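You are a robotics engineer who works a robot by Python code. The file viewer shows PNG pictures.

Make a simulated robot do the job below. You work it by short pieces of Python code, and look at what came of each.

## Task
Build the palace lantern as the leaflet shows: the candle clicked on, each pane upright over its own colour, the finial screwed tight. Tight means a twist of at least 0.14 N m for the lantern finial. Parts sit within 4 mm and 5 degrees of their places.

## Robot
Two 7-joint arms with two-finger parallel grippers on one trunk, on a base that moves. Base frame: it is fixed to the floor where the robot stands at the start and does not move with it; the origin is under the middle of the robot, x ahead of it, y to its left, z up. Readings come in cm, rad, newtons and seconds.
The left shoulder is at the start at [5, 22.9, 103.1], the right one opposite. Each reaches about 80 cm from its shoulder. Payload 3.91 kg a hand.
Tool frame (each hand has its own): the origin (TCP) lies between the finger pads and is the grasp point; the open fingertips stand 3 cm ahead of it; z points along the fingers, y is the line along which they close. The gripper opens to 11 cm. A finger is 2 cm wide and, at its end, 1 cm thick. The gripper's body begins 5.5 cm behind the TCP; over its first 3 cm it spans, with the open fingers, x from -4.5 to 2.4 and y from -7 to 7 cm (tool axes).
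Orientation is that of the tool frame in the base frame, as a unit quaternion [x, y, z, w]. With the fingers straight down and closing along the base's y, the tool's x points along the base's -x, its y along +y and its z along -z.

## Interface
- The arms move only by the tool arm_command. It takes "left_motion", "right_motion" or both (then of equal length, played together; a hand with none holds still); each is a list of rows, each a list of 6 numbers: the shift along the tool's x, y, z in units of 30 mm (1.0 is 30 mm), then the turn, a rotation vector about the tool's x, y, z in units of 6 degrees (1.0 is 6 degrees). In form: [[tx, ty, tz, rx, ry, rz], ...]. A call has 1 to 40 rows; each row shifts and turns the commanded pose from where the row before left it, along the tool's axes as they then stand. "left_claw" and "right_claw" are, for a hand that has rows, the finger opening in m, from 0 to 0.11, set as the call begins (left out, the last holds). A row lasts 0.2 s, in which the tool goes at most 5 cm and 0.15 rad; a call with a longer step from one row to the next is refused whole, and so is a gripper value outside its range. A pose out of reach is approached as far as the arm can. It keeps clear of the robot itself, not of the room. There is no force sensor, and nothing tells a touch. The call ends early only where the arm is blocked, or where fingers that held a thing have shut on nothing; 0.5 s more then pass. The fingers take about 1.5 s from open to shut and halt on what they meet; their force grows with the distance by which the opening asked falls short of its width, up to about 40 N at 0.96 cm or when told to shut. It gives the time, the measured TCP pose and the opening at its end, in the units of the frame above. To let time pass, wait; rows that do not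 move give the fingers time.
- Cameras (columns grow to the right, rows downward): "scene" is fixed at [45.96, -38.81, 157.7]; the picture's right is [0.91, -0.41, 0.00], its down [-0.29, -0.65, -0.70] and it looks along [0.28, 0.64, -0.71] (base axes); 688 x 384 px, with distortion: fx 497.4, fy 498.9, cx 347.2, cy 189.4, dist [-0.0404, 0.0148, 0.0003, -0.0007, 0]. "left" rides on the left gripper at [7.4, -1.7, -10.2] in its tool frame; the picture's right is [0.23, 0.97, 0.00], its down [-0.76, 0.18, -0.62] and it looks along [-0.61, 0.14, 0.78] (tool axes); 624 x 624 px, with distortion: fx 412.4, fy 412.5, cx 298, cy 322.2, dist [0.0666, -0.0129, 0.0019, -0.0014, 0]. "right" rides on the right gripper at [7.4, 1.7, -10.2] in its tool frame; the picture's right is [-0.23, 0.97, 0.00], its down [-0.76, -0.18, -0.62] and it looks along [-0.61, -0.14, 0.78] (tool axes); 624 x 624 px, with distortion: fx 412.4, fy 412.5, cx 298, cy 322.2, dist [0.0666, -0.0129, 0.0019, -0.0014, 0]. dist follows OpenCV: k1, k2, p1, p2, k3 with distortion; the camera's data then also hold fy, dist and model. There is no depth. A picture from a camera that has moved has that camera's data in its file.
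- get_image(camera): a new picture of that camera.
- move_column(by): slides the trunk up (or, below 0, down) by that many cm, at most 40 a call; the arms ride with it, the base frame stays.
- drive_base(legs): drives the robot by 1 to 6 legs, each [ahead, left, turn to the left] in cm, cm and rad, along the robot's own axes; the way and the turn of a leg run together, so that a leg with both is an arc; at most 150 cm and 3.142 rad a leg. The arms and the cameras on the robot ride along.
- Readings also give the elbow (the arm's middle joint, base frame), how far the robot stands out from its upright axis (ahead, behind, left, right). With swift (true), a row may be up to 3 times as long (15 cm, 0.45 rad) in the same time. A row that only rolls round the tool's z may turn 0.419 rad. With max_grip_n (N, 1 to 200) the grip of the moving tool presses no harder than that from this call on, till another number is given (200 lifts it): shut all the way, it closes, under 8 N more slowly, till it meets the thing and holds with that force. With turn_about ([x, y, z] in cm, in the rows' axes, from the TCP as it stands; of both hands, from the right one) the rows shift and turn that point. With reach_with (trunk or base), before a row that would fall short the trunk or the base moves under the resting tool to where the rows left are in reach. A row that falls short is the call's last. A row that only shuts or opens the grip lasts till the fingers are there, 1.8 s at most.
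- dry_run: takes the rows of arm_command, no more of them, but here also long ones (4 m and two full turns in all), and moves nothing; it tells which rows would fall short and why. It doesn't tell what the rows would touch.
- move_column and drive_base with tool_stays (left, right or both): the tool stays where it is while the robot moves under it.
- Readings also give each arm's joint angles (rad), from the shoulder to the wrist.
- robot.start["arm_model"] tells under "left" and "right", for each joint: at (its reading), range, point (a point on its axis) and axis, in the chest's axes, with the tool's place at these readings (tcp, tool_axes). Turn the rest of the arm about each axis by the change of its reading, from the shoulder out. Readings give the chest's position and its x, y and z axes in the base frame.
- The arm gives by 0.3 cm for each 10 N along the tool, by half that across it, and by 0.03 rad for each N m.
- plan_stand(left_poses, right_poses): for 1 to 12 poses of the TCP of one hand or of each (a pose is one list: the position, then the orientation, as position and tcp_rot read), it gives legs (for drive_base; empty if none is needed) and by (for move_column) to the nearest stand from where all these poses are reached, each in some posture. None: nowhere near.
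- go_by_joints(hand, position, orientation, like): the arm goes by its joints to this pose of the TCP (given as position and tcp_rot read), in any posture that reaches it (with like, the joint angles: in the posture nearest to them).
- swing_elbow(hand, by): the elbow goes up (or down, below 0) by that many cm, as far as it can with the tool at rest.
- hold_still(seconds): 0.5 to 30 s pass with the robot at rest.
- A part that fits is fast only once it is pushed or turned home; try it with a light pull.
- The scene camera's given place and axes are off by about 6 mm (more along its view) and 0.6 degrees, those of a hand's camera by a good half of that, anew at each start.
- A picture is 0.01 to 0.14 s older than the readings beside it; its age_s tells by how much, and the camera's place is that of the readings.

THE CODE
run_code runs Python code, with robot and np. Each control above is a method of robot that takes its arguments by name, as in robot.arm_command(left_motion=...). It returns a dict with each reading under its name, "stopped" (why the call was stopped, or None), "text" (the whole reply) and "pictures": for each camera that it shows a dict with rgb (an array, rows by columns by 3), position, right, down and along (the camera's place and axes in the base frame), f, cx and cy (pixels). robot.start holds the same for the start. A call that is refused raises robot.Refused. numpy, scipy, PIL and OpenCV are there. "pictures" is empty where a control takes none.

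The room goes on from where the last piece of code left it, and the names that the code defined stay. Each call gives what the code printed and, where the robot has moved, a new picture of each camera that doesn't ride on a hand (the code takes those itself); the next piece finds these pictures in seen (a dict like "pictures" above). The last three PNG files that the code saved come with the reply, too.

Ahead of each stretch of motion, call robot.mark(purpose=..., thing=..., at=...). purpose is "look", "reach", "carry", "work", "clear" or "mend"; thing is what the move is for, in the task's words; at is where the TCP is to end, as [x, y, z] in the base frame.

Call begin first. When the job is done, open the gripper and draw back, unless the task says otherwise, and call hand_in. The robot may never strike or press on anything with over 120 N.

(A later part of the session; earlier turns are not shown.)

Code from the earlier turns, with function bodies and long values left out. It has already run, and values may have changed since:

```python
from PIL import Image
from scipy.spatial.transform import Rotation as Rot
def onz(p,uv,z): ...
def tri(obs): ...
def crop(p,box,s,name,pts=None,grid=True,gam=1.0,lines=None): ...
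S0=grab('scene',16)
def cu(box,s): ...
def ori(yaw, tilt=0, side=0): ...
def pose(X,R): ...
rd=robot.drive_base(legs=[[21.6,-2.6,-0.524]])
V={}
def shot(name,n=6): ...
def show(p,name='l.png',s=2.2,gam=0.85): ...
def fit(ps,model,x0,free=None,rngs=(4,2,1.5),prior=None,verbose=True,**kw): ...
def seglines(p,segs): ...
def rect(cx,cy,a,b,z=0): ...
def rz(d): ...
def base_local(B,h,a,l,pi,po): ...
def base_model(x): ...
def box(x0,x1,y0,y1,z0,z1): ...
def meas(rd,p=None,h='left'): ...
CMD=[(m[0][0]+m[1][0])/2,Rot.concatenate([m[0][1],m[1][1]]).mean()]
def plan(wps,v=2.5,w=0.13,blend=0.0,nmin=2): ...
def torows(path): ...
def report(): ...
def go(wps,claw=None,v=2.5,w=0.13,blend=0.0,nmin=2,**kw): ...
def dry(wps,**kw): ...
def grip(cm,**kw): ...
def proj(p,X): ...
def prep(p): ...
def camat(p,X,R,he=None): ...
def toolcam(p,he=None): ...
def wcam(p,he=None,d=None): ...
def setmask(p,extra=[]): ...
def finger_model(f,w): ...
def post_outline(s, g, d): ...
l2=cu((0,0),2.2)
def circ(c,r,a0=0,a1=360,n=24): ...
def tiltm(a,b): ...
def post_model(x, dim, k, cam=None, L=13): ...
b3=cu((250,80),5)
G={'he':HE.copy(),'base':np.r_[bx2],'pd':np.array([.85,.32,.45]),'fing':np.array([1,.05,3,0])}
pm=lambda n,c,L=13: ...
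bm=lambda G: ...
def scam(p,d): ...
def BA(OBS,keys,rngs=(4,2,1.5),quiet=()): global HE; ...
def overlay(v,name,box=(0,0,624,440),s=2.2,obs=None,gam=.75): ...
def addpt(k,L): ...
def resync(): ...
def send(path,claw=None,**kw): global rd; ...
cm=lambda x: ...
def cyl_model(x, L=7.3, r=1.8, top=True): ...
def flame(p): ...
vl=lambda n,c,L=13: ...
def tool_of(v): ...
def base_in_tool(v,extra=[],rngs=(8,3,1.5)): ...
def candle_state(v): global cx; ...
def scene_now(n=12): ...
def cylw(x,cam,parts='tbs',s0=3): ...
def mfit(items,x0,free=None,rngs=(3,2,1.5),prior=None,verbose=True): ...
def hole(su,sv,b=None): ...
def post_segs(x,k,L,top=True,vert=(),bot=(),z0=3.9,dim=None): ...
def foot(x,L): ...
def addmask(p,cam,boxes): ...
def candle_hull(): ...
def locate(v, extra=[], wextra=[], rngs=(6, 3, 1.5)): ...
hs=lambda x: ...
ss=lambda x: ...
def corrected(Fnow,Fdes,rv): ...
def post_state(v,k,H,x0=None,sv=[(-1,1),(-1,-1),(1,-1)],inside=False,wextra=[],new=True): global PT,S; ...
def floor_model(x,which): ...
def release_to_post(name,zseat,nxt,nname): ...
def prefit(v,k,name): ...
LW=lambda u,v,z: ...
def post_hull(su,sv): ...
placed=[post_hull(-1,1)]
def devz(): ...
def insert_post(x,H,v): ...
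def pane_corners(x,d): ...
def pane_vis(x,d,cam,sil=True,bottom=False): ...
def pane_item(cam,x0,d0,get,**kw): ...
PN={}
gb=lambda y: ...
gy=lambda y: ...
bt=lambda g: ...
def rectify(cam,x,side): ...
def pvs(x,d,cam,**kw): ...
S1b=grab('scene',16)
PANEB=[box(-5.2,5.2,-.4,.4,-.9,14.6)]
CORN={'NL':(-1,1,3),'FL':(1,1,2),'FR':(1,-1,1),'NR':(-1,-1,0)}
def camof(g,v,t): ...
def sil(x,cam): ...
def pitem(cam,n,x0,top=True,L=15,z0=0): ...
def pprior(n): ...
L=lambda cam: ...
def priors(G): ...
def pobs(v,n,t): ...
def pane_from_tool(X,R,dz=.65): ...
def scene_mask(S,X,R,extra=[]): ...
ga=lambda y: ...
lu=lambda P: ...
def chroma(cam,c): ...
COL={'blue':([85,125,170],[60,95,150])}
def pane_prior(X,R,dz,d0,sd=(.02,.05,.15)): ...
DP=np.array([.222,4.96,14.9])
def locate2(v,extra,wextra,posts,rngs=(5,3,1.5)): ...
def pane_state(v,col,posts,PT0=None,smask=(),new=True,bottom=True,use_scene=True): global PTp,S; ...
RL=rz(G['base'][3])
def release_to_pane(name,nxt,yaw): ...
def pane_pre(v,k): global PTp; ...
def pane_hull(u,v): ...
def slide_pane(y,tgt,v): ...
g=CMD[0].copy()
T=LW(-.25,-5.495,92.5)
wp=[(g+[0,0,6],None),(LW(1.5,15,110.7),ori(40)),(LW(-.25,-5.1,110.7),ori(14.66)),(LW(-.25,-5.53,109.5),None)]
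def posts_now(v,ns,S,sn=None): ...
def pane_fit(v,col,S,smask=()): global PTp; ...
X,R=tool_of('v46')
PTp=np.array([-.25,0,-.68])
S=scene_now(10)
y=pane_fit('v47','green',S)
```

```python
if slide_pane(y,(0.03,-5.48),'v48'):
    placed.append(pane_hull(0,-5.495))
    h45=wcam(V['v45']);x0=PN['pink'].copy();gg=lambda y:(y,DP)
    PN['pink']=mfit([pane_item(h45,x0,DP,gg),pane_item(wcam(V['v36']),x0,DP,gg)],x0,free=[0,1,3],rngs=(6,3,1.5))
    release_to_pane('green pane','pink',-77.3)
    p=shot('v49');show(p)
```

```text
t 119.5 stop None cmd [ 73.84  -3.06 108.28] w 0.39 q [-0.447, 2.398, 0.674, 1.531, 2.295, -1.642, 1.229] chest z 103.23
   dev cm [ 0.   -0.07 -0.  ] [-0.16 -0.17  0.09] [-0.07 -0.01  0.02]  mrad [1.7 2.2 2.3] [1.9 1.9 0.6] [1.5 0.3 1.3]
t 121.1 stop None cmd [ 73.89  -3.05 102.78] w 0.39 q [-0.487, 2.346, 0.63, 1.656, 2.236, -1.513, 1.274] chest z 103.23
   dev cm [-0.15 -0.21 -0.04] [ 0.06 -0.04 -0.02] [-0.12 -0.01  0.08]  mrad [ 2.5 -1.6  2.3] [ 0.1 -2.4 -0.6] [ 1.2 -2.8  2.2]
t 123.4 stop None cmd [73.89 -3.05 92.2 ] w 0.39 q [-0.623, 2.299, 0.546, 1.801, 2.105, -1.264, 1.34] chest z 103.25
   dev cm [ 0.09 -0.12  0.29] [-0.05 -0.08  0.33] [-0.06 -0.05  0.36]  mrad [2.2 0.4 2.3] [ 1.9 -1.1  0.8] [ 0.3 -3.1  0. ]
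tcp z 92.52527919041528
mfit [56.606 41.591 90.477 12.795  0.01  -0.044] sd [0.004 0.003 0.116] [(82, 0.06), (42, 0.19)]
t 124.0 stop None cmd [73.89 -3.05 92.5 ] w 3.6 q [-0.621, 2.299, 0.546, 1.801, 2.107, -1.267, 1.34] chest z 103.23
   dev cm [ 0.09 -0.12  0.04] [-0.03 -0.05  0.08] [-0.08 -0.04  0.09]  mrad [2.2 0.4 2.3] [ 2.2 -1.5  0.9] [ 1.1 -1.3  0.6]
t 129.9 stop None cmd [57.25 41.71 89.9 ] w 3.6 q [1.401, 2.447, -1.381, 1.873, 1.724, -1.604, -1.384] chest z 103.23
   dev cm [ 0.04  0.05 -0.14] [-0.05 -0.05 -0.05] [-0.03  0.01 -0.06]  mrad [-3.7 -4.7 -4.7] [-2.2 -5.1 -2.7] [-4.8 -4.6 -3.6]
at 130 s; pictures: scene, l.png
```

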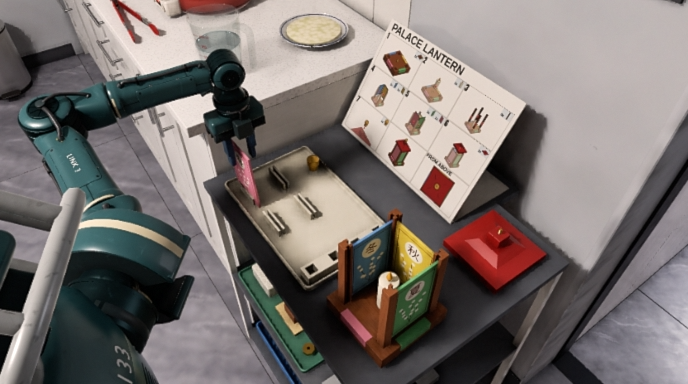

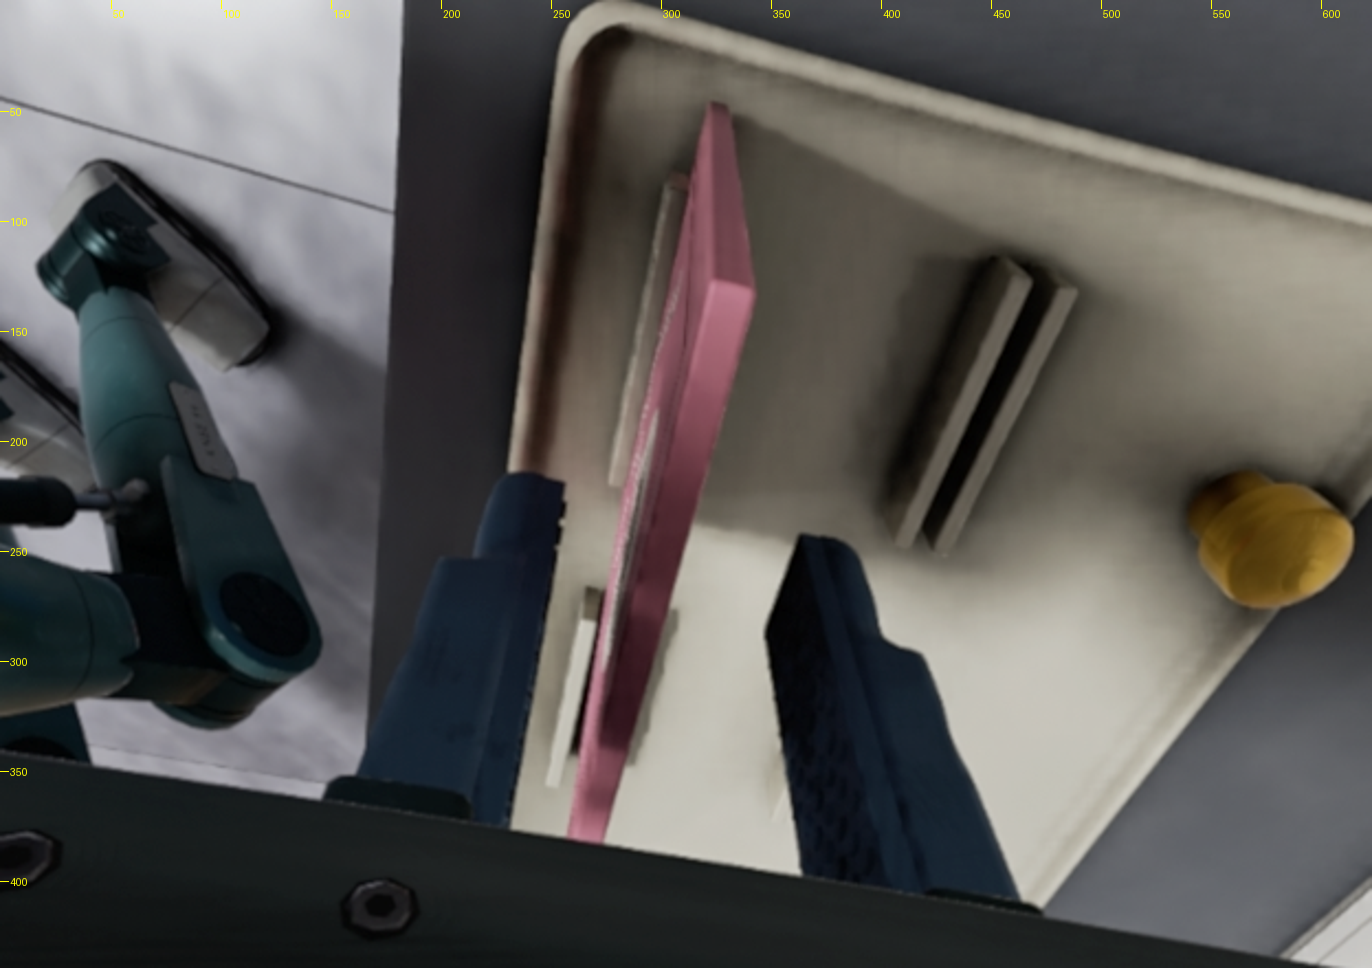

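```python
setmask(p);h=wcam(p);X,R=tool_of('v49')
yy=mfit([pane_item(h,PN['pink'],DP,gg,sil=False),(h,lambda y:pane_corners(y,DP)[0][[[3,7],[2,6]]*3])],PN['pink'],free=[0,1,3],rngs=(6,3,1.5))
PTp=R.T@(yy[:3]-X)*[1,0,1];ft=R.T@(foot(yy,14.9)-X);print(PTp,ft)
COL['pink']=([165,95,115],[200,95,125])
grip(0);g=CMD[0].copy()
T=LW(-5.46,-ft[0],92.5);robot.mark(purpose='carry',thing='pink pane',at=T.round(2).tolist())
wp=[(g+[0,0,6],None),(LW(-5,15,110.7),ori(-75.3)),(T+RL@[.04,.4,18.2],None),(T+RL@[.04,0,16.85],None)]
dry(wp+[(T,None)],v=4)
go(wp,v=2.5,blend=.8)
p=shot('v50');S=scene_now(10);locate('v50',PANEB,placed);X,R=tool_of('v50');scene_mask(S,X,R,[PANEB[0]@R.T+X])
pn=posts_now('v50',['NR','NL','FL','FR'],S);y=pane_fit('v50','pink',S);show(p)
```

```text
mfit [56.59  41.688 90.477 12.544  0.01  -0.044] sd [0.004 0.003 0.054] [(194, 0.4), (27, 0.18)]
[ 0.121 -0.    -0.659] [ 0.19  -0.014 14.229]
t 130.8 stop None cmd [57.25 41.71 89.9 ] w 0.41 q [1.401, 2.447, -1.381, 1.874, 1.724, -1.604, -1.384] chest z 103.23
   dev cm [ 0.04  0.04 -0.14] [-0.05 -0.06 -0.04] [-0.03 -0.02 -0.07]  mrad [-3.7 -4.7 -4.7] [-2.2 -5.  -2.6] [-4.8 -4.5 -4.6]
every row is in reach
t 135.9 stop None cmd [ 67.46   0.77 109.35] w 0.41 q [-0.14, 2.337, 0.499, 1.784, 2.375, -1.641, -0.291] chest z 103.17
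   dev cm [-0.1   0.08 -0.06] [0.04 0.11 0.02] [-0.11  0.02  0.04]  mrad [-1.9  4.  -4. ] [ 1.   2.4 -3.3] [ 0.2  2.1 -2.6]
locate v50 [ 0.029 -0.015 -0.029] [-4.3 -0.9 -0.1] 162 0.11
NR [-5.478 -5.506  0.   ] [14.57   0.001  0.003]
NL [-5.446  5.573 -0.   ] [14.858 -0.005  0.002]
FL [5.471 5.591 0.001] [14.802 -0.002 -0.003]
FR [ 5.54  -5.448 -0.001] [14.641 -0.003  0.002]
mfit [ 67.431   0.924 109.997  14.377   0.004   0.008] sd [0.016 0.014 0.048 0.103 0.001 0.001] [(101, 0.08), (19, 0.87), (35, 0.14), (12, 0.11)]
near bottom [-5.487  5.014  0.521] far bottom [-5.536 -4.906  0.46 ] foot [-5.511  0.054  0.491] top [-5.407 -0.038 15.39 ] 
 in tool [ 0.087  0.009 -0.673] [ 0.235 -0.052 14.227]
at 136 s; pictures: scene, a.png, l.png
```

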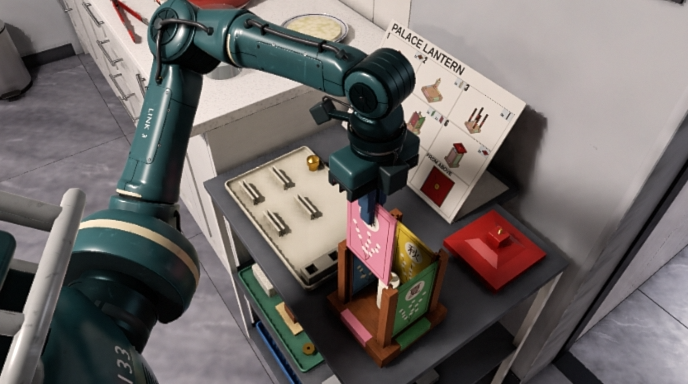

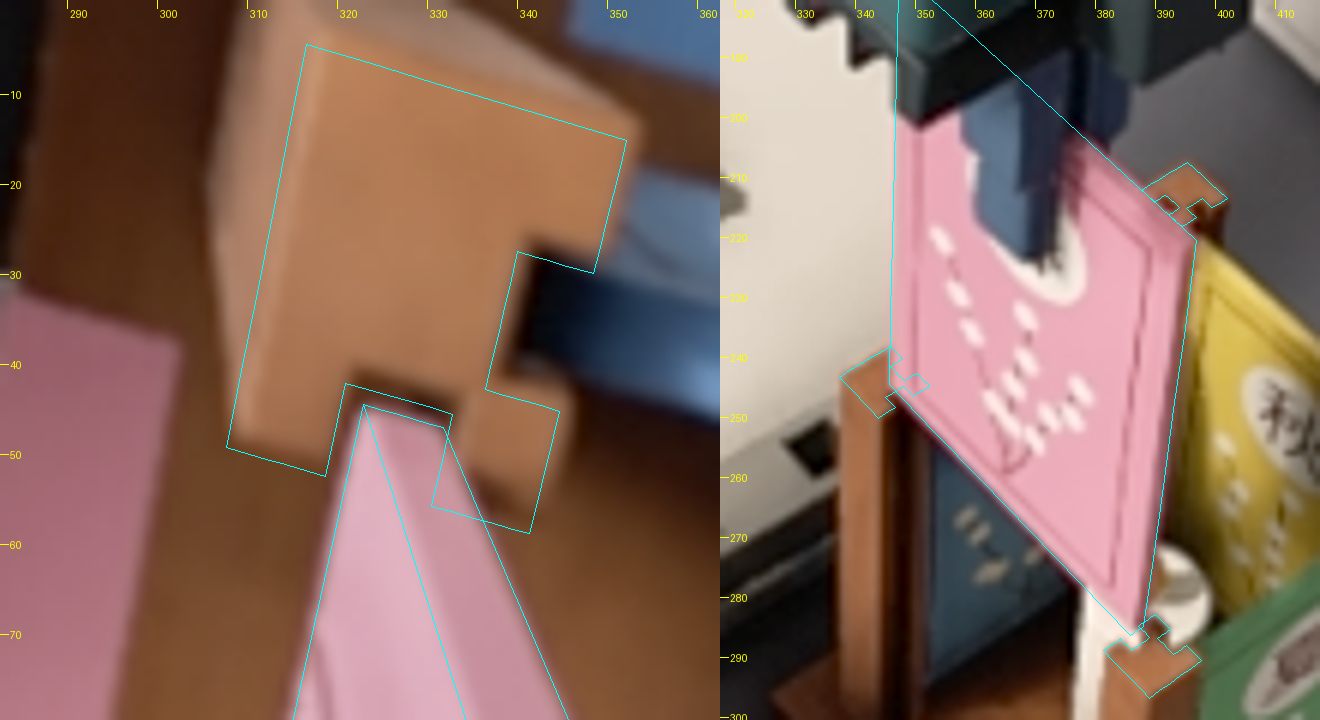

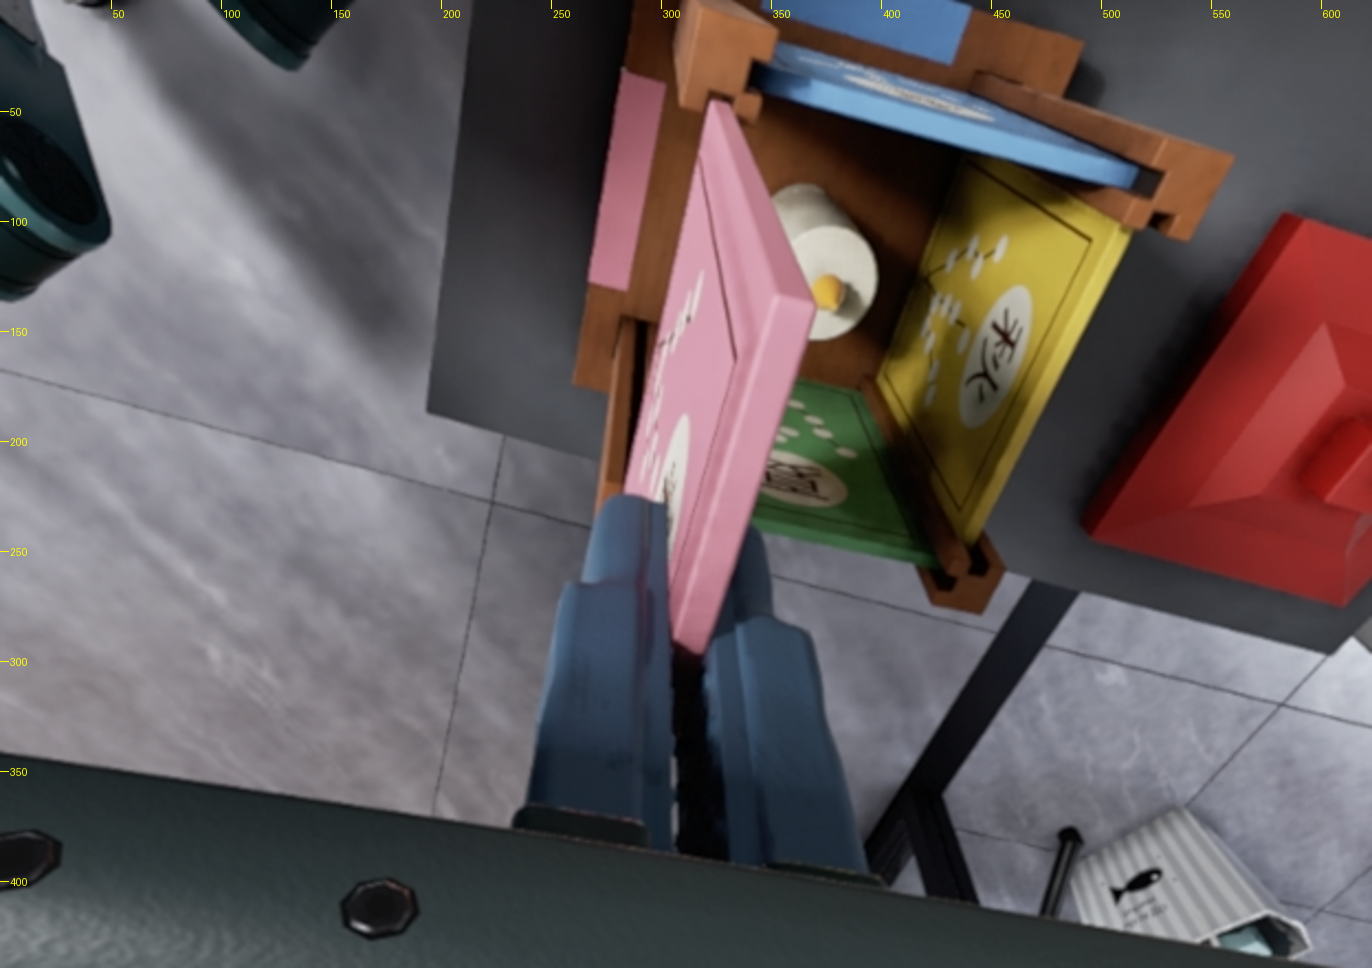

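```python
ok=slide_pane(y,(-5.465,0.06),'v51');print(ok)
placed.append(pane_hull(-5.495,0))
crop(V['v39'],(115,225,265,365),8,'a.png',gam=.7)
crop(S0,(435,200,555,300),10,'b.png',gam=.7)
```

```text
t 137.2 stop None cmd [ 67.5    0.79 108.36] w 0.41 q [-0.145, 2.325, 0.489, 1.808, 2.361, -1.618, -0.283] chest z 103.17
   dev cm [ 0.07 -0.08  0.04] [-0.01 -0.08  0.04] [-0.08  0.02  0.04]  mrad [-1.6  1.2 -4. ] [ 0.5  3.1 -1.6] [-0.4  2.4 -2. ]
t 138.7 stop None cmd [ 67.41   0.84 102.86] w 0.41 q [-0.175, 2.262, 0.433, 1.946, 2.269, -1.484, -0.227] chest z 103.17
   dev cm [-0.15 -0.09 -0.04] [ 0.12 -0.05 -0.05] [-0.04 -0.03 -0.06]  mrad [ 0.  -0.9 -2.8] [ 1.2  0.7 -2.9] [-0.8  1.6 -2.5]
t 141.0 stop None cmd [67.41  0.84 92.2 ] w 0.41 q [-0.323, 2.197, 0.332, 2.105, 2.066, -1.234, -0.131] chest z 103.19
   dev cm [-0.11 -0.17  0.22] [-0.1  -0.12  0.32] [-0.11 -0.02  0.28]  mrad [ 0.  -0.9 -2.8] [ 2.1  0.8 -4. ] [ 0.1  0.1 -1.9]
tcp z 92.48018181854198
True
at 141 s; pictures: scene, l.png, a.png, b.png
```

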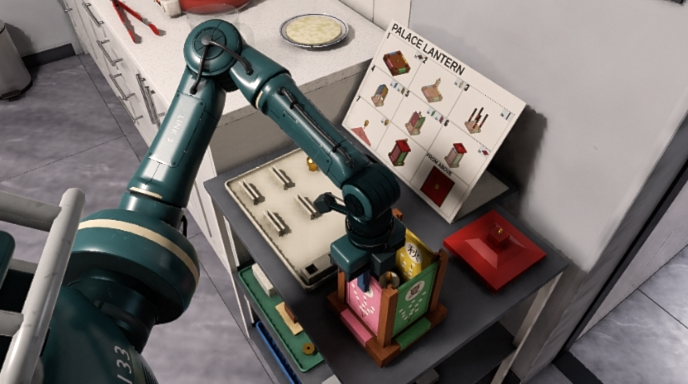

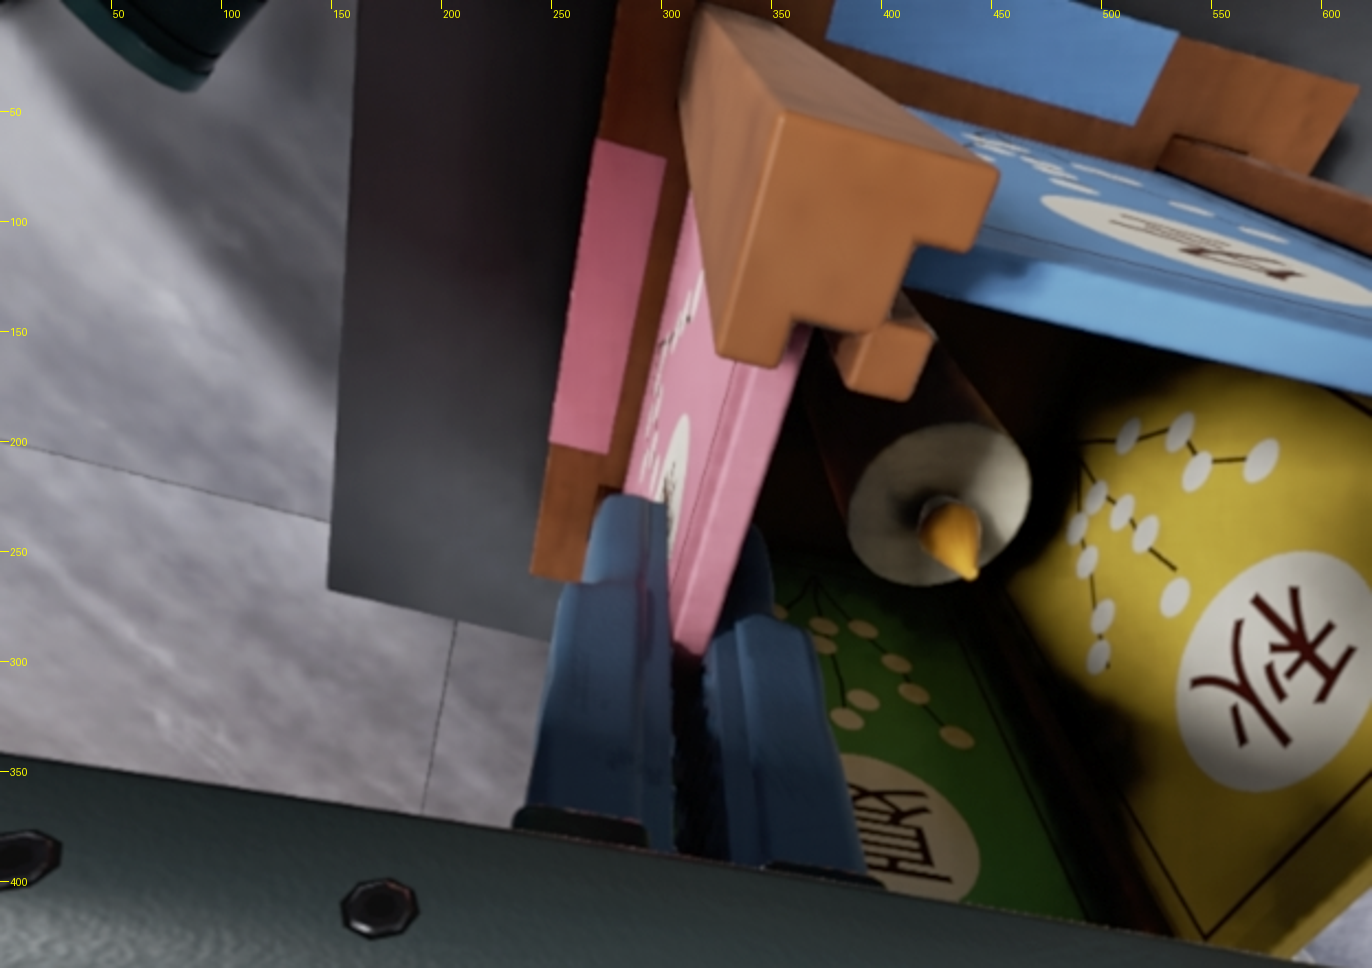

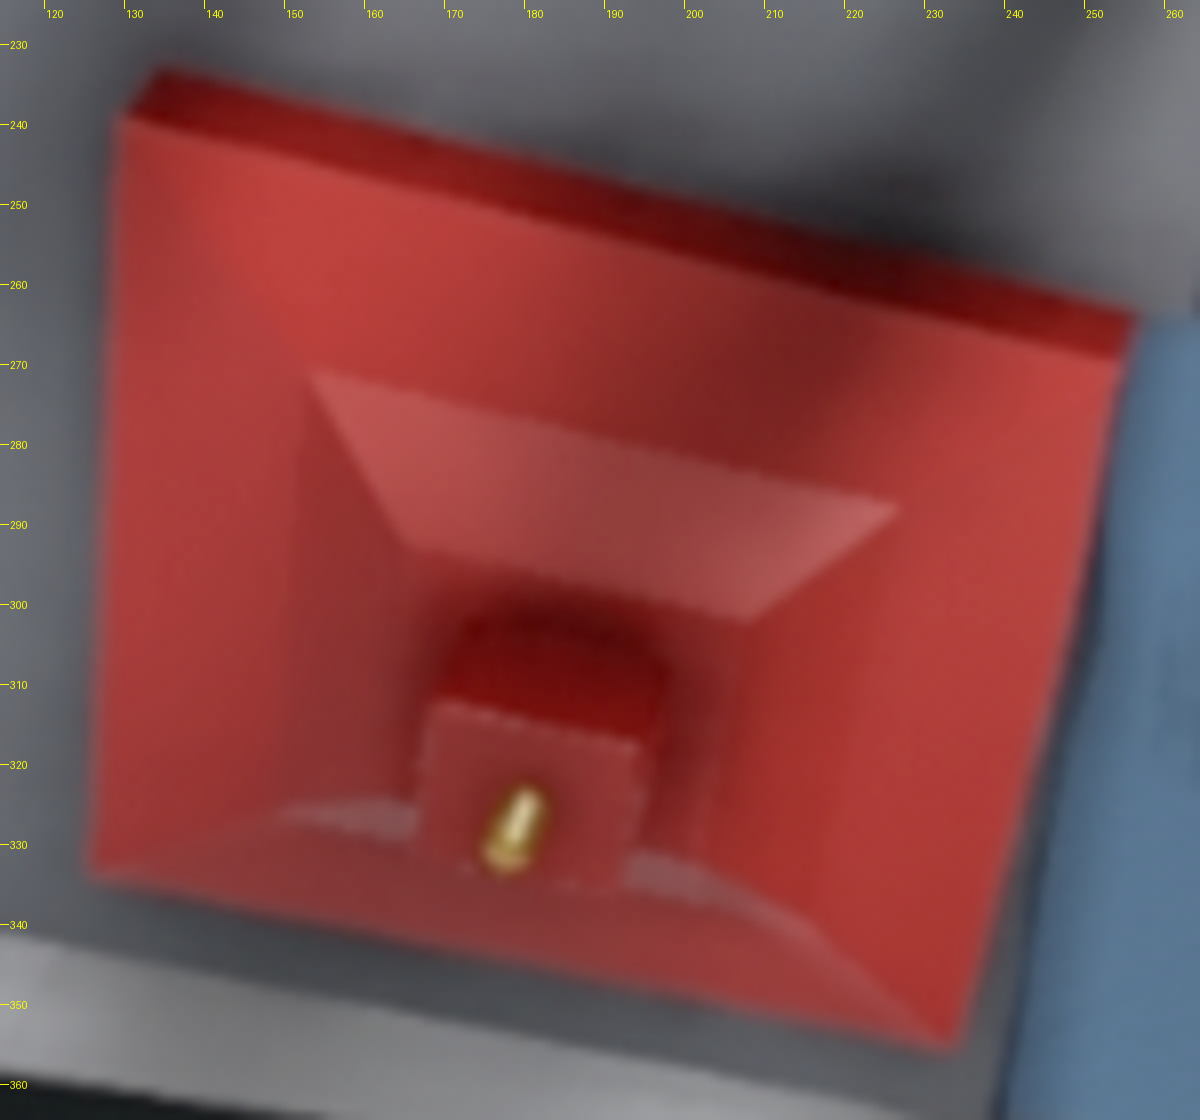

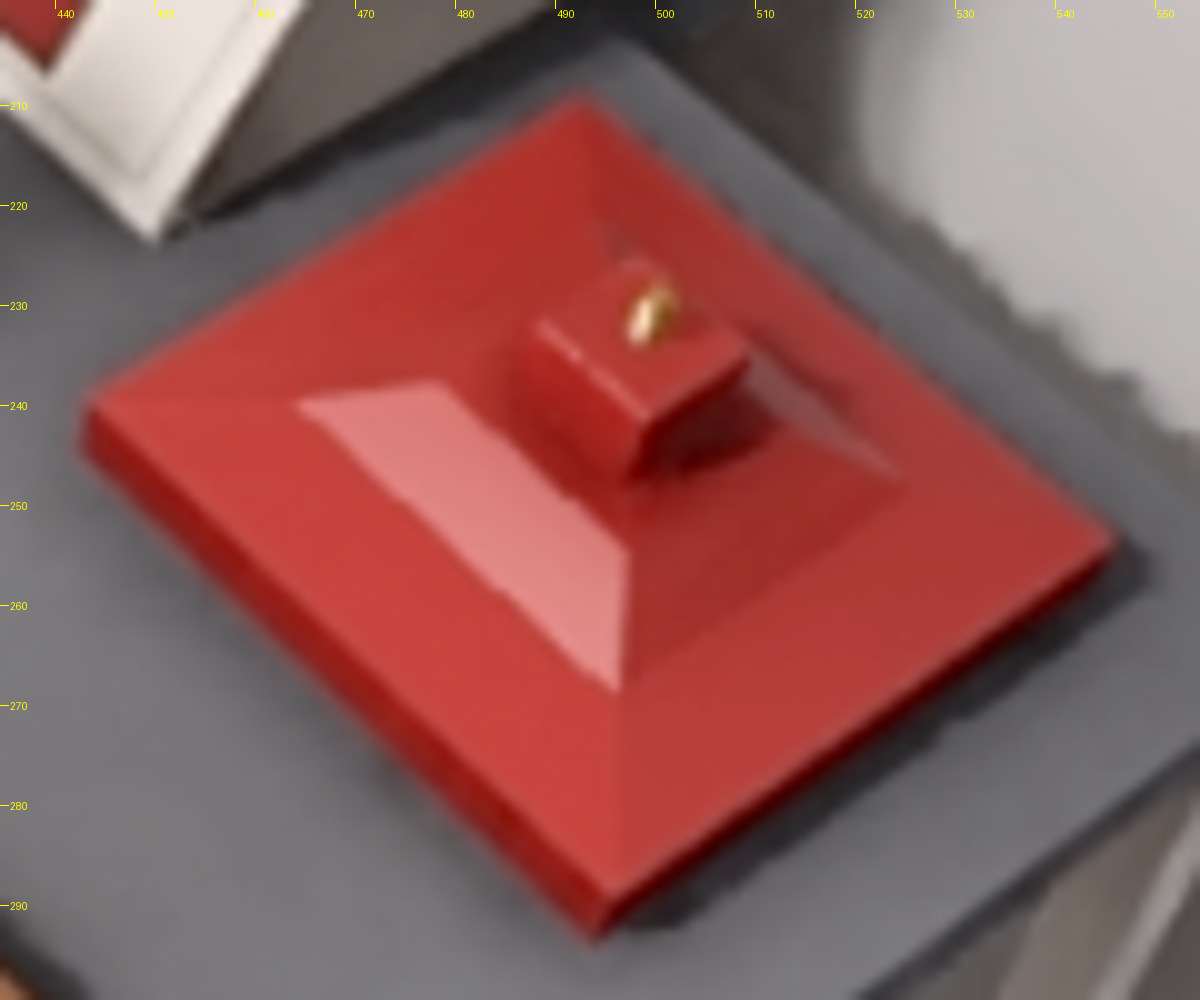

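```python
s0=scam(S0,G['scene']);h39=wcam(V['v39']);a9=cu((115,225),8);sr=cu((435,200),10)
for k,(a,b) in {'rim NR top':(a9(120,118),sr(614,900)),'rim NR bot':(a9(161,62),sr(597,948)),'rim FR':(a9(85,878),sr(1120,540)),'rim FL':(a9(957,1055),sr(580,88)),'knob NR':(a9(434,702),sr(648,417)),'knob NL':(a9(642,743),sr(536,320)),'knob NR bot':(a9(466,615),sr(632,485)),'stud top':(a9(505,853),sr(660,292)),'stud base':(a9(526,808),sr(645,330)),'k2':(a9(408,545),sr(629,550)),'k1':(a9(306,367),sr(620,695))}.items():
    print(k,*tri([(h39,a),(s0,b)]))
```

```text
rim NR top [94.064 -2.779 76.744] [array([-0.,  0.]), array([-0.,  0.])]
rim NR bot [94.14  -2.753 74.897] [array([-0.1,  0.4]), array([-0.2,  0.2])]
rim FR [108.758   0.175  76.874] [array([-0.,  0.]), array([-0.,  0.])]
rim FL [105.526  14.91   77.105] [array([-0. ,  0.1]), array([-0. ,  0.1])]
knob NR [98.607  4.278 81.202] [array([-0.1,  0.5]), array([-0.2,  0.2])]
knob NL [97.981  7.262 81.156] [array([-0.1,  0.7]), array([-0.2,  0.3])]
knob NR bot [98.784  4.236 78.888] [array([-0.1,  0.9]), array([-0.3,  0.4])]
stud top [99.776  6.044 82.531] [array([-0.1,  0.7]), array([-0.2,  0.3])]
stud base [99.817  6.097 81.316] [array([-0. ,  0.3]), array([-0.1,  0.1])]
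k2 [97.984  3.054 78.685] [array([-0.1,  0.3]), array([-0.1,  0.1])]
k1 [96.436  0.756 77.549] [array([-0.1,  0.4]), array([-0.2,  0.2])]
at 141 s; pictures: none, as the robot has not moved
```

```python
def roof_local(d):
    a,hr,k,hk=d
    return dict(top=np.array(rect(0,0,a,a,0)),bot=np.array(rect(0,0,a,a,-hr)),knob=np.array(rect(0,0,k,k,hk)))
def roof_vis(x,d,cam):
    C=(tiltm(x[4],x[5])@rz(x[3])).T@(cam['position']-x[:3]);a=d[0];return [C[1]<-a,C[0]>a,C[1]>a,C[0]<-a]
def roof_segs(x,d,vis):
    r=roof_local(d);Sg=[r['bot'][i] if vis[i] else r['top'][i] for i in range(4)]
    return np.array(Sg)@(tiltm(x[4],x[5])@rz(x[3])).T+x[:3]
def redcam(cam):
    q=dict(cam);g=cam['g'];r=(g[0]-g[1])/(g[0]+g[1]+10)*150;q['g']=np.stack([r,0*r,0*r]);return q
def roof_item(cam,x0,d0,get):
    vis=roof_vis(x0,d0,cam);return (chroma(cam,[160,35,35]),lambda y:roof_segs(*get(y),vis))
x0=np.array([99.8,6.05,76.8,11.7,0,0]);RD=np.array([7.5,1.65,1.5,4.4]);gr=lambda y:(y[:6],y[6:])
cams=[s0]
for v in('v39','v40','v28','v43','v50','v1','v33'):setmask(V[v],PANEB if v in('v39','v40','v43','v50') else []);cams.append(wcam(V[v]))
y=mfit([roof_item(c,x0,RD,gr) for c in cams]+[(h39,lambda y:roof_segs(*gr(y),[0]*4)[3:])],np.r_[x0,RD],free=[0,1,2,3,6,7],rngs=(4,2,1.5));RF,RD=y[:6],y[6:]
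fin=tri([(wcam(V['v45']),l2(246,262)),(wcam(V['v3']),b3(1192,668)),(wcam(V['v36']),l2(36,470))]);print(fin)
r=robot.plan_stand(left_poses=[pose([99.8,6.05,82.3],ori(11.7)),pose([99.8,6.05,104],ori(11.7)),pose(LW(0,0,102),ori(14.7)),pose([74,44.3,79.5],ori(12))]);print(r['text'])
print(rd['text'])
```

```text
mfit [99.908  6.093 76.694 11.638  0.     0.     7.528  1.609  1.5    4.4  ] sd [0.019 0.006 0.026 0.072 0.008 0.022] [(75, 0.11), (92, 0.12), (88, 0.11), (73, 0.12), (75, 0.15), (51, 0.13), (46, 0.13), (61, 0.25), (39, 0.06)]
(array([75.129, 45.039, 77.936]), [array([-12.4,  -8.4]), array([ 3.2, -1.8]), array([6.1, 1.7])])
legs: [[0.0, 7.5, 0.0], [0.0, 0.0, -0.524]]
by: 0.0
time: 141.0
left_position: [67.3, 0.67, 92.42]
left_tcp_rot: [0.612, 0.791, 0.001, 0.004]
left_gripper_width: 0.41
left_joint angles: [-0.323, 2.197, 0.332, 2.105, 2.066, -1.234, -0.131]
left_elbow: [55.05, 26.69, 120.45]
right_position: [52.4, -34.07, 101.66]
right_tcp_rot: [0.261, 0.965, 0.0, 0.001]
right_gripper_width: 10.99
right_joint angles: [1.969, 0.428, -1.506, 1.686, -1.18, 1.751, -1.836]
right_elbow: [30.33, -53.34, 114.5]
left joints allow a turn about the tool's z of: [2.967, -3.316]
trunk travel left (down, up): [-25.2, 25.1]
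robot x, y, heading: [19.67, -8.54, -0.53]
stands out: [45.7, 29.5, 55.1, 39.8]
chest position: [19.75, -7.99, 103.19]
chest axes: [[0.8641, -0.5032, 0.0005], [0.5032, 0.8641, 0.0003], [-0.0006, 0.0, 1.0]]
at 141 s; pictures: scene
```

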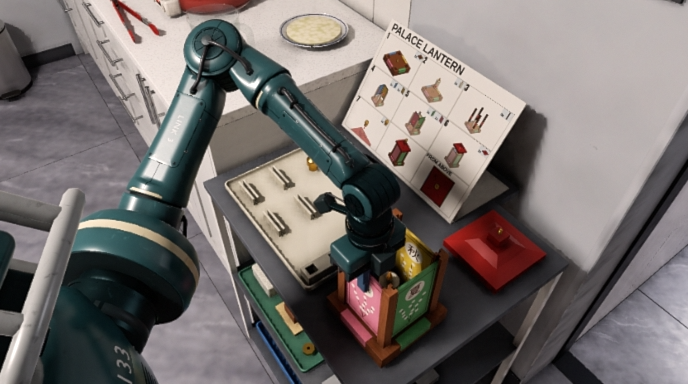

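```python
robot.mark(purpose='clear',thing='pink pane',at=[67.35,0.78,102.0])
c=np.r_[CMD[0][:2]-[.05,.05],92.5];send([(c,CMD[1])]*3,claw=4.6)
go([([c[0],c[1],102],None)],v=3)
robot.mark(purpose='reach',thing='roof',at=[99.9,6.1,82.3])
before=rd
rd=robot.drive_base(legs=[[0,6.3,-0.27]]);print(rd['text']);resync();report()
p=shot('v52');show(p)
wp=[([RF[0]-5,RF[1]-2,99],ori(5)),([RF[0],RF[1],92],ori(11.64))]
dry(wp+[([RF[0],RF[1],82.3],None)],v=3)
```

```text
t 141.8 stop None cmd [67.36  0.79 92.5 ] w 4.58 q [-0.323, 2.201, 0.335, 2.108, 2.068, -1.232, -0.129] chest z 103.17
   dev cm [-0.01 -0.1   0.02] [-0.04 -0.13  0.13] [-0.12 -0.1  -0.  ]  mrad [ 0.  -0.9 -2.8] [ 3.5 -0.3 -3.8] [ 0.1 -0.7 -4.8]
t 143.2 stop None cmd [ 67.36   0.79 102.  ] w 4.58 q [-0.176, 2.257, 0.421, 1.97, 2.257, -1.461, -0.218] chest z 103.18
   dev cm [-0.17 -0.1  -0.21] [-0.08 -0.01 -0.09] [-0.18 -0.02  0.  ]  mrad [ 0.  -0.9 -2.8] [ 2.2 -0.7 -2.7] [-0.8 -0.4 -4.7]
time: 144.7
left_position: [71.64, -7.31, 101.99]
left_tcp_rot: [0.714, 0.7, -0.001, 0.004]
left_gripper_width: 4.58
left_joint angles: [-0.176, 2.257, 0.421, 1.97, 2.257, -1.461, -0.216]
left_elbow: [64.16, 21.81, 122.73]
right_position: [48.13, -36.83, 101.61]
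right_tcp_rot: [0.39, 0.921, 0.0, 0.0]
right_gripper_width: 10.99
right_joint angles: [1.969, 0.429, -1.506, 1.686, -1.18, 1.751, -1.836]
right_elbow: [21.19, -49.32, 114.47]
trunk travel left (down, up): [-25.1, 25.2]
robot x, y, heading: [23.78, -3.02, -0.797]
stands out: [45.7, 29.5, 53.8, 39.8]
chest position: [23.82, -3.06, 103.08]
chest axes: [[0.6982, -0.7159, -0.0002], [0.7159, 0.6982, 0.0], [0.0001, -0.0002, 1.0]]
t 144.7 stop None cmd [ 71.72  -7.28 101.95] w 4.58 q [-0.176, 2.257, 0.421, 1.97, 2.257, -1.461, -0.216] chest z 103.08
   dev cm [-0.08 -0.03  0.04] [-0.01  0.03  0.02] [ 0.09  0.   -0.06]  mrad [-1.6  1.2 -2.1] [ 1.9 -1.1  1. ] [-0.3 -0.1  1.1]
every row is in reach
at 145 s; pictures: scene, l.png
```

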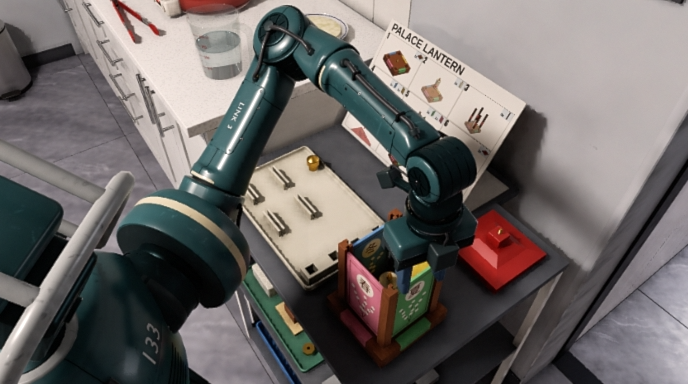

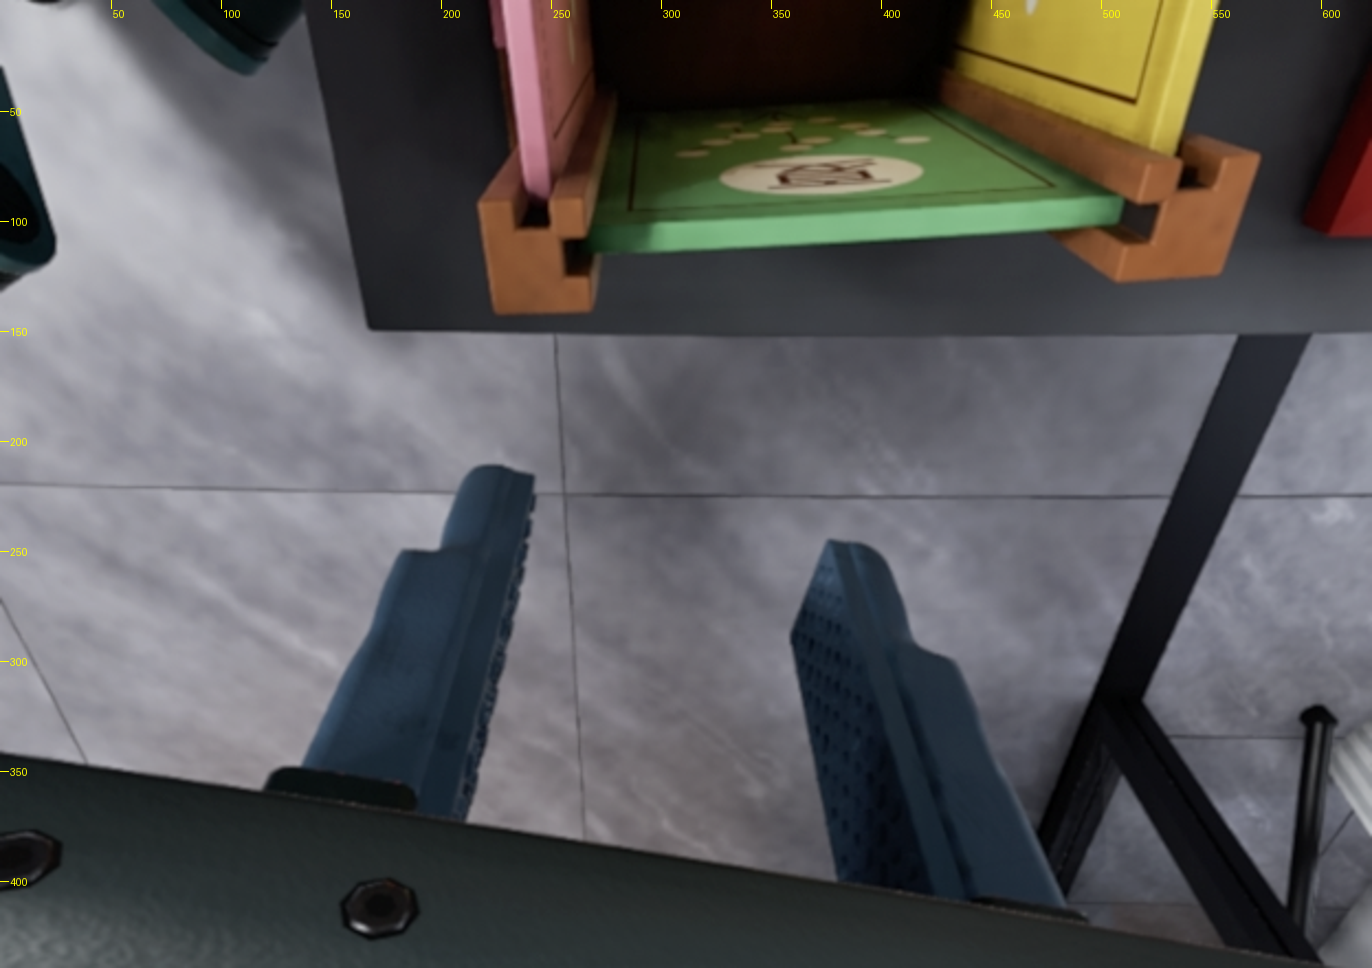

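```python
setmask(p);h=wcam(p)
for n in('NR','FR'):
    o=mfit([(h,lambda x:post_segs(x,CORN[n][2],15))],G[n],free=[0,1,3],rngs=(8,4,1.5),verbose=False);print(n,lu(o[:3]),o[3])
go(wp,v=3,blend=1)
p=shot('v53');show(p);setmask(p);h=wcam(p);print(rd['left_elbow'])
y=mfit([roof_item(h,RF,RD,gr)],np.r_[RF,RD],free=[0,1,2,3],rngs=(6,3,1.5));print(tool_of('v53')[0])
```

```text
NR [[-5.509 -5.5    0.   ]] 14.044930967321628
FR [[ 5.552 -5.51  -0.001]] 14.747096373175772
t 148.7 stop None cmd [99.91  6.09 92.  ] w 4.58 q [-0.801, 2.232, 0.188, 0.873, 2.389, -1.382, 0.559] chest z 103.03
   dev cm [-0.03  0.05 -0.13] [-0.03  0.12 -0.01] [ 0.14  0.1  -0.11]  mrad [-2.2  1.8 -4.8] [-1.7  3.  -3. ] [-3.4  0.6 -1. ]
[71.73, 15.39, 115.3]
mfit [99.687  6.    77.108 11.36   0.     0.     7.528  1.609  1.5    4.4  ] sd [0.015 0.007 0.02  0.114] [(122, 0.2)]
[99.928  6.189 91.929]
at 149 s; pictures: scene, l.png
```

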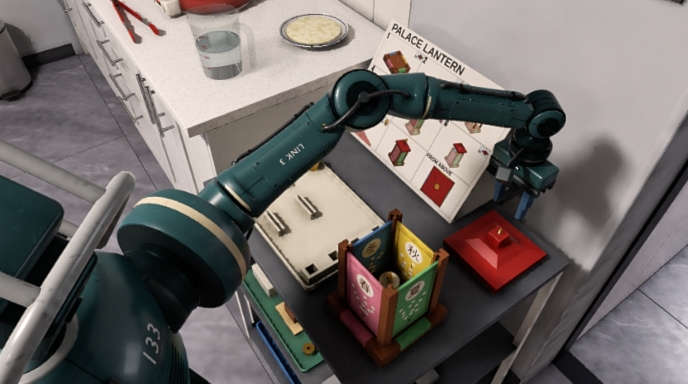

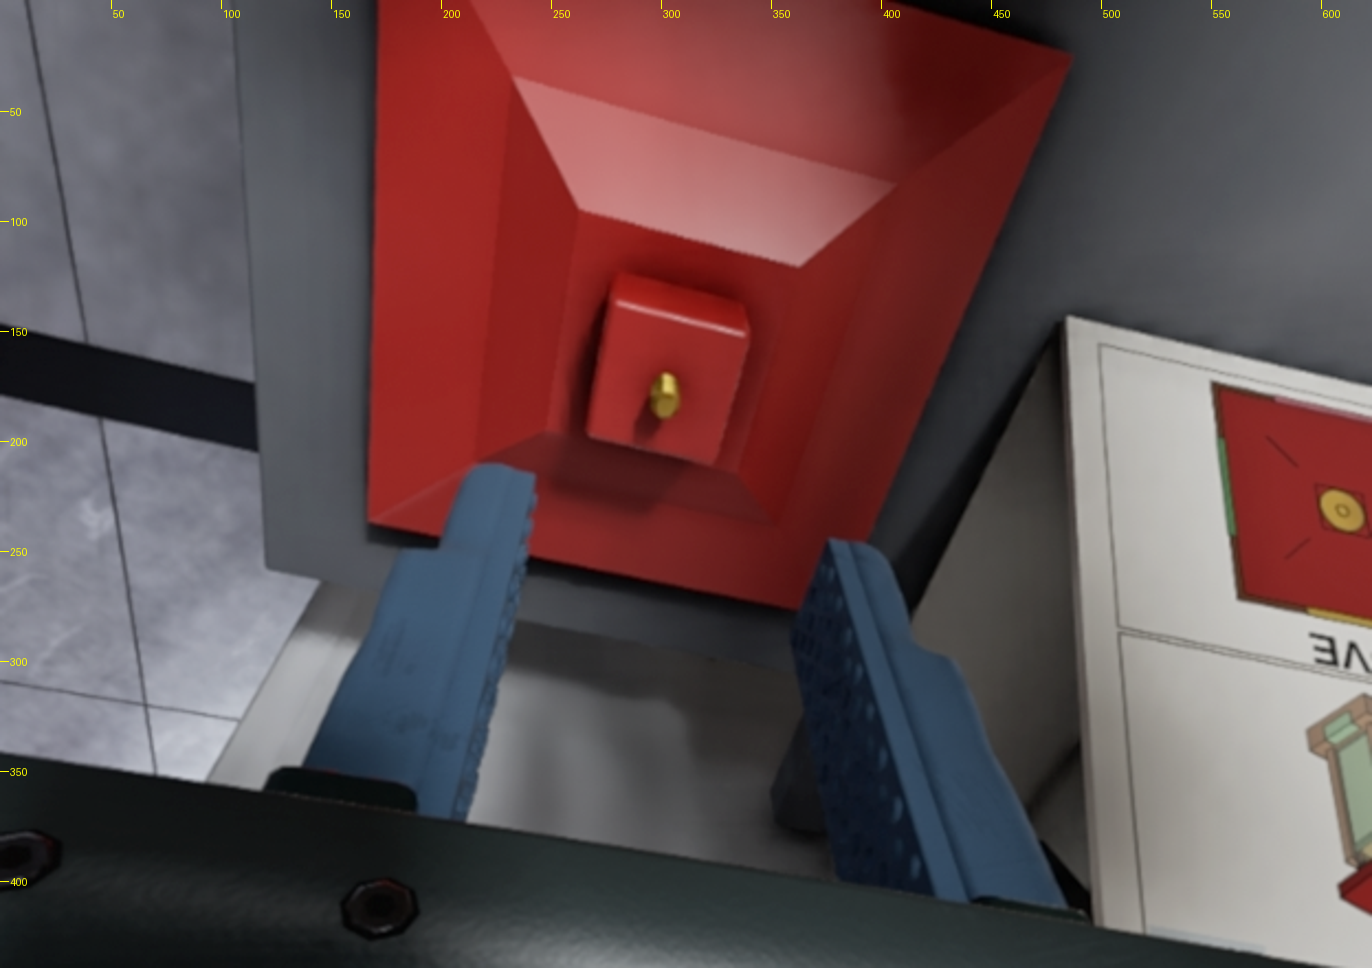

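```python
S2=scene_now(16);PTOP={}
for n in CORN:
    PTOP[n]=mfit([(S2,lambda x:post_segs(x,CORN[n][2],15))],G[n],free=[0,1],rngs=(1.5,1.25),verbose=False)
    o=mfit([(scam(S1b,G['scene']),lambda x:post_segs(x,CORN[n][2],15))],G[n],free=[0,1],rngs=(1.5,1.25),verbose=False);print(n,lu(PTOP[n][:3]),lu(o[:3]))
h53=h;knob=lambda y:roof_local(y[6:])['knob']@(tiltm(y[4],y[5])@rz(y[3])).T+y[:3]
print(onz(h,[l2(1074,56),l2(367,522)],76.75),onz(h,[l2(613,300),l2(749,333),l2(717,465),l2(587,434)],81.15))
y=mfit([roof_item(c,RF,RD,gr) for c in cams+[h53]]+[(h39,lambda y:roof_segs(*gr(y),[0]*4)[3:])],np.r_[RF,RD],free=[0,1,2,3,6,7],rngs=(4,2,1.5))
y=mfit([(h53,lambda y:knob(y)[:3])],y,free=[8,9],rngs=(4,2,1.5));RF,RD=y[:6],y[6:]
crop(h,(150,0,500,290),4,'a.png',lines=seglines(h,np.r_[roof_segs(RF,RD,[0]*4),knob(y)]),gam=.7)
```

```text
NL [[-5.486  5.466 -0.   ]] [[-5.499  5.501 -0.   ]]
FL [[5.448 5.497 0.001]] [[5.445 5.488 0.001]]
FR [[ 5.49  -5.527 -0.001]] [[ 5.495 -5.529 -0.001]]
NR [[-5.547 -5.501  0.   ]] [[-5.53  -5.462  0.   ]]
[[ 90.981  11.932  76.75 ]
 [108.813   0.174  76.75 ]] [[ 98.657   4.254  81.15 ]
 [ 98.025   7.24   81.15 ]
 [101.028   7.983  81.15 ]
 [101.637   4.833  81.15 ]]
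mfit [99.919  6.095 76.681 11.635  0.     0.     7.528  1.614  1.5    4.4  ] sd [0.012 0.004 0.022 0.056 0.006 0.022] [(74, 0.09), (93, 0.12), (88, 0.11), (73, 0.12), (75, 0.15), (51, 0.09), (46, 0.13), (61, 0.21), (104, 0.13), (39, 0.05)]
mfit [99.919  6.095 76.681 11.635  0.     0.     7.528  1.614  1.625  4.163] sd [0.007 0.031] [(62, 0.17)]
at 149 s; pictures: a.png
```

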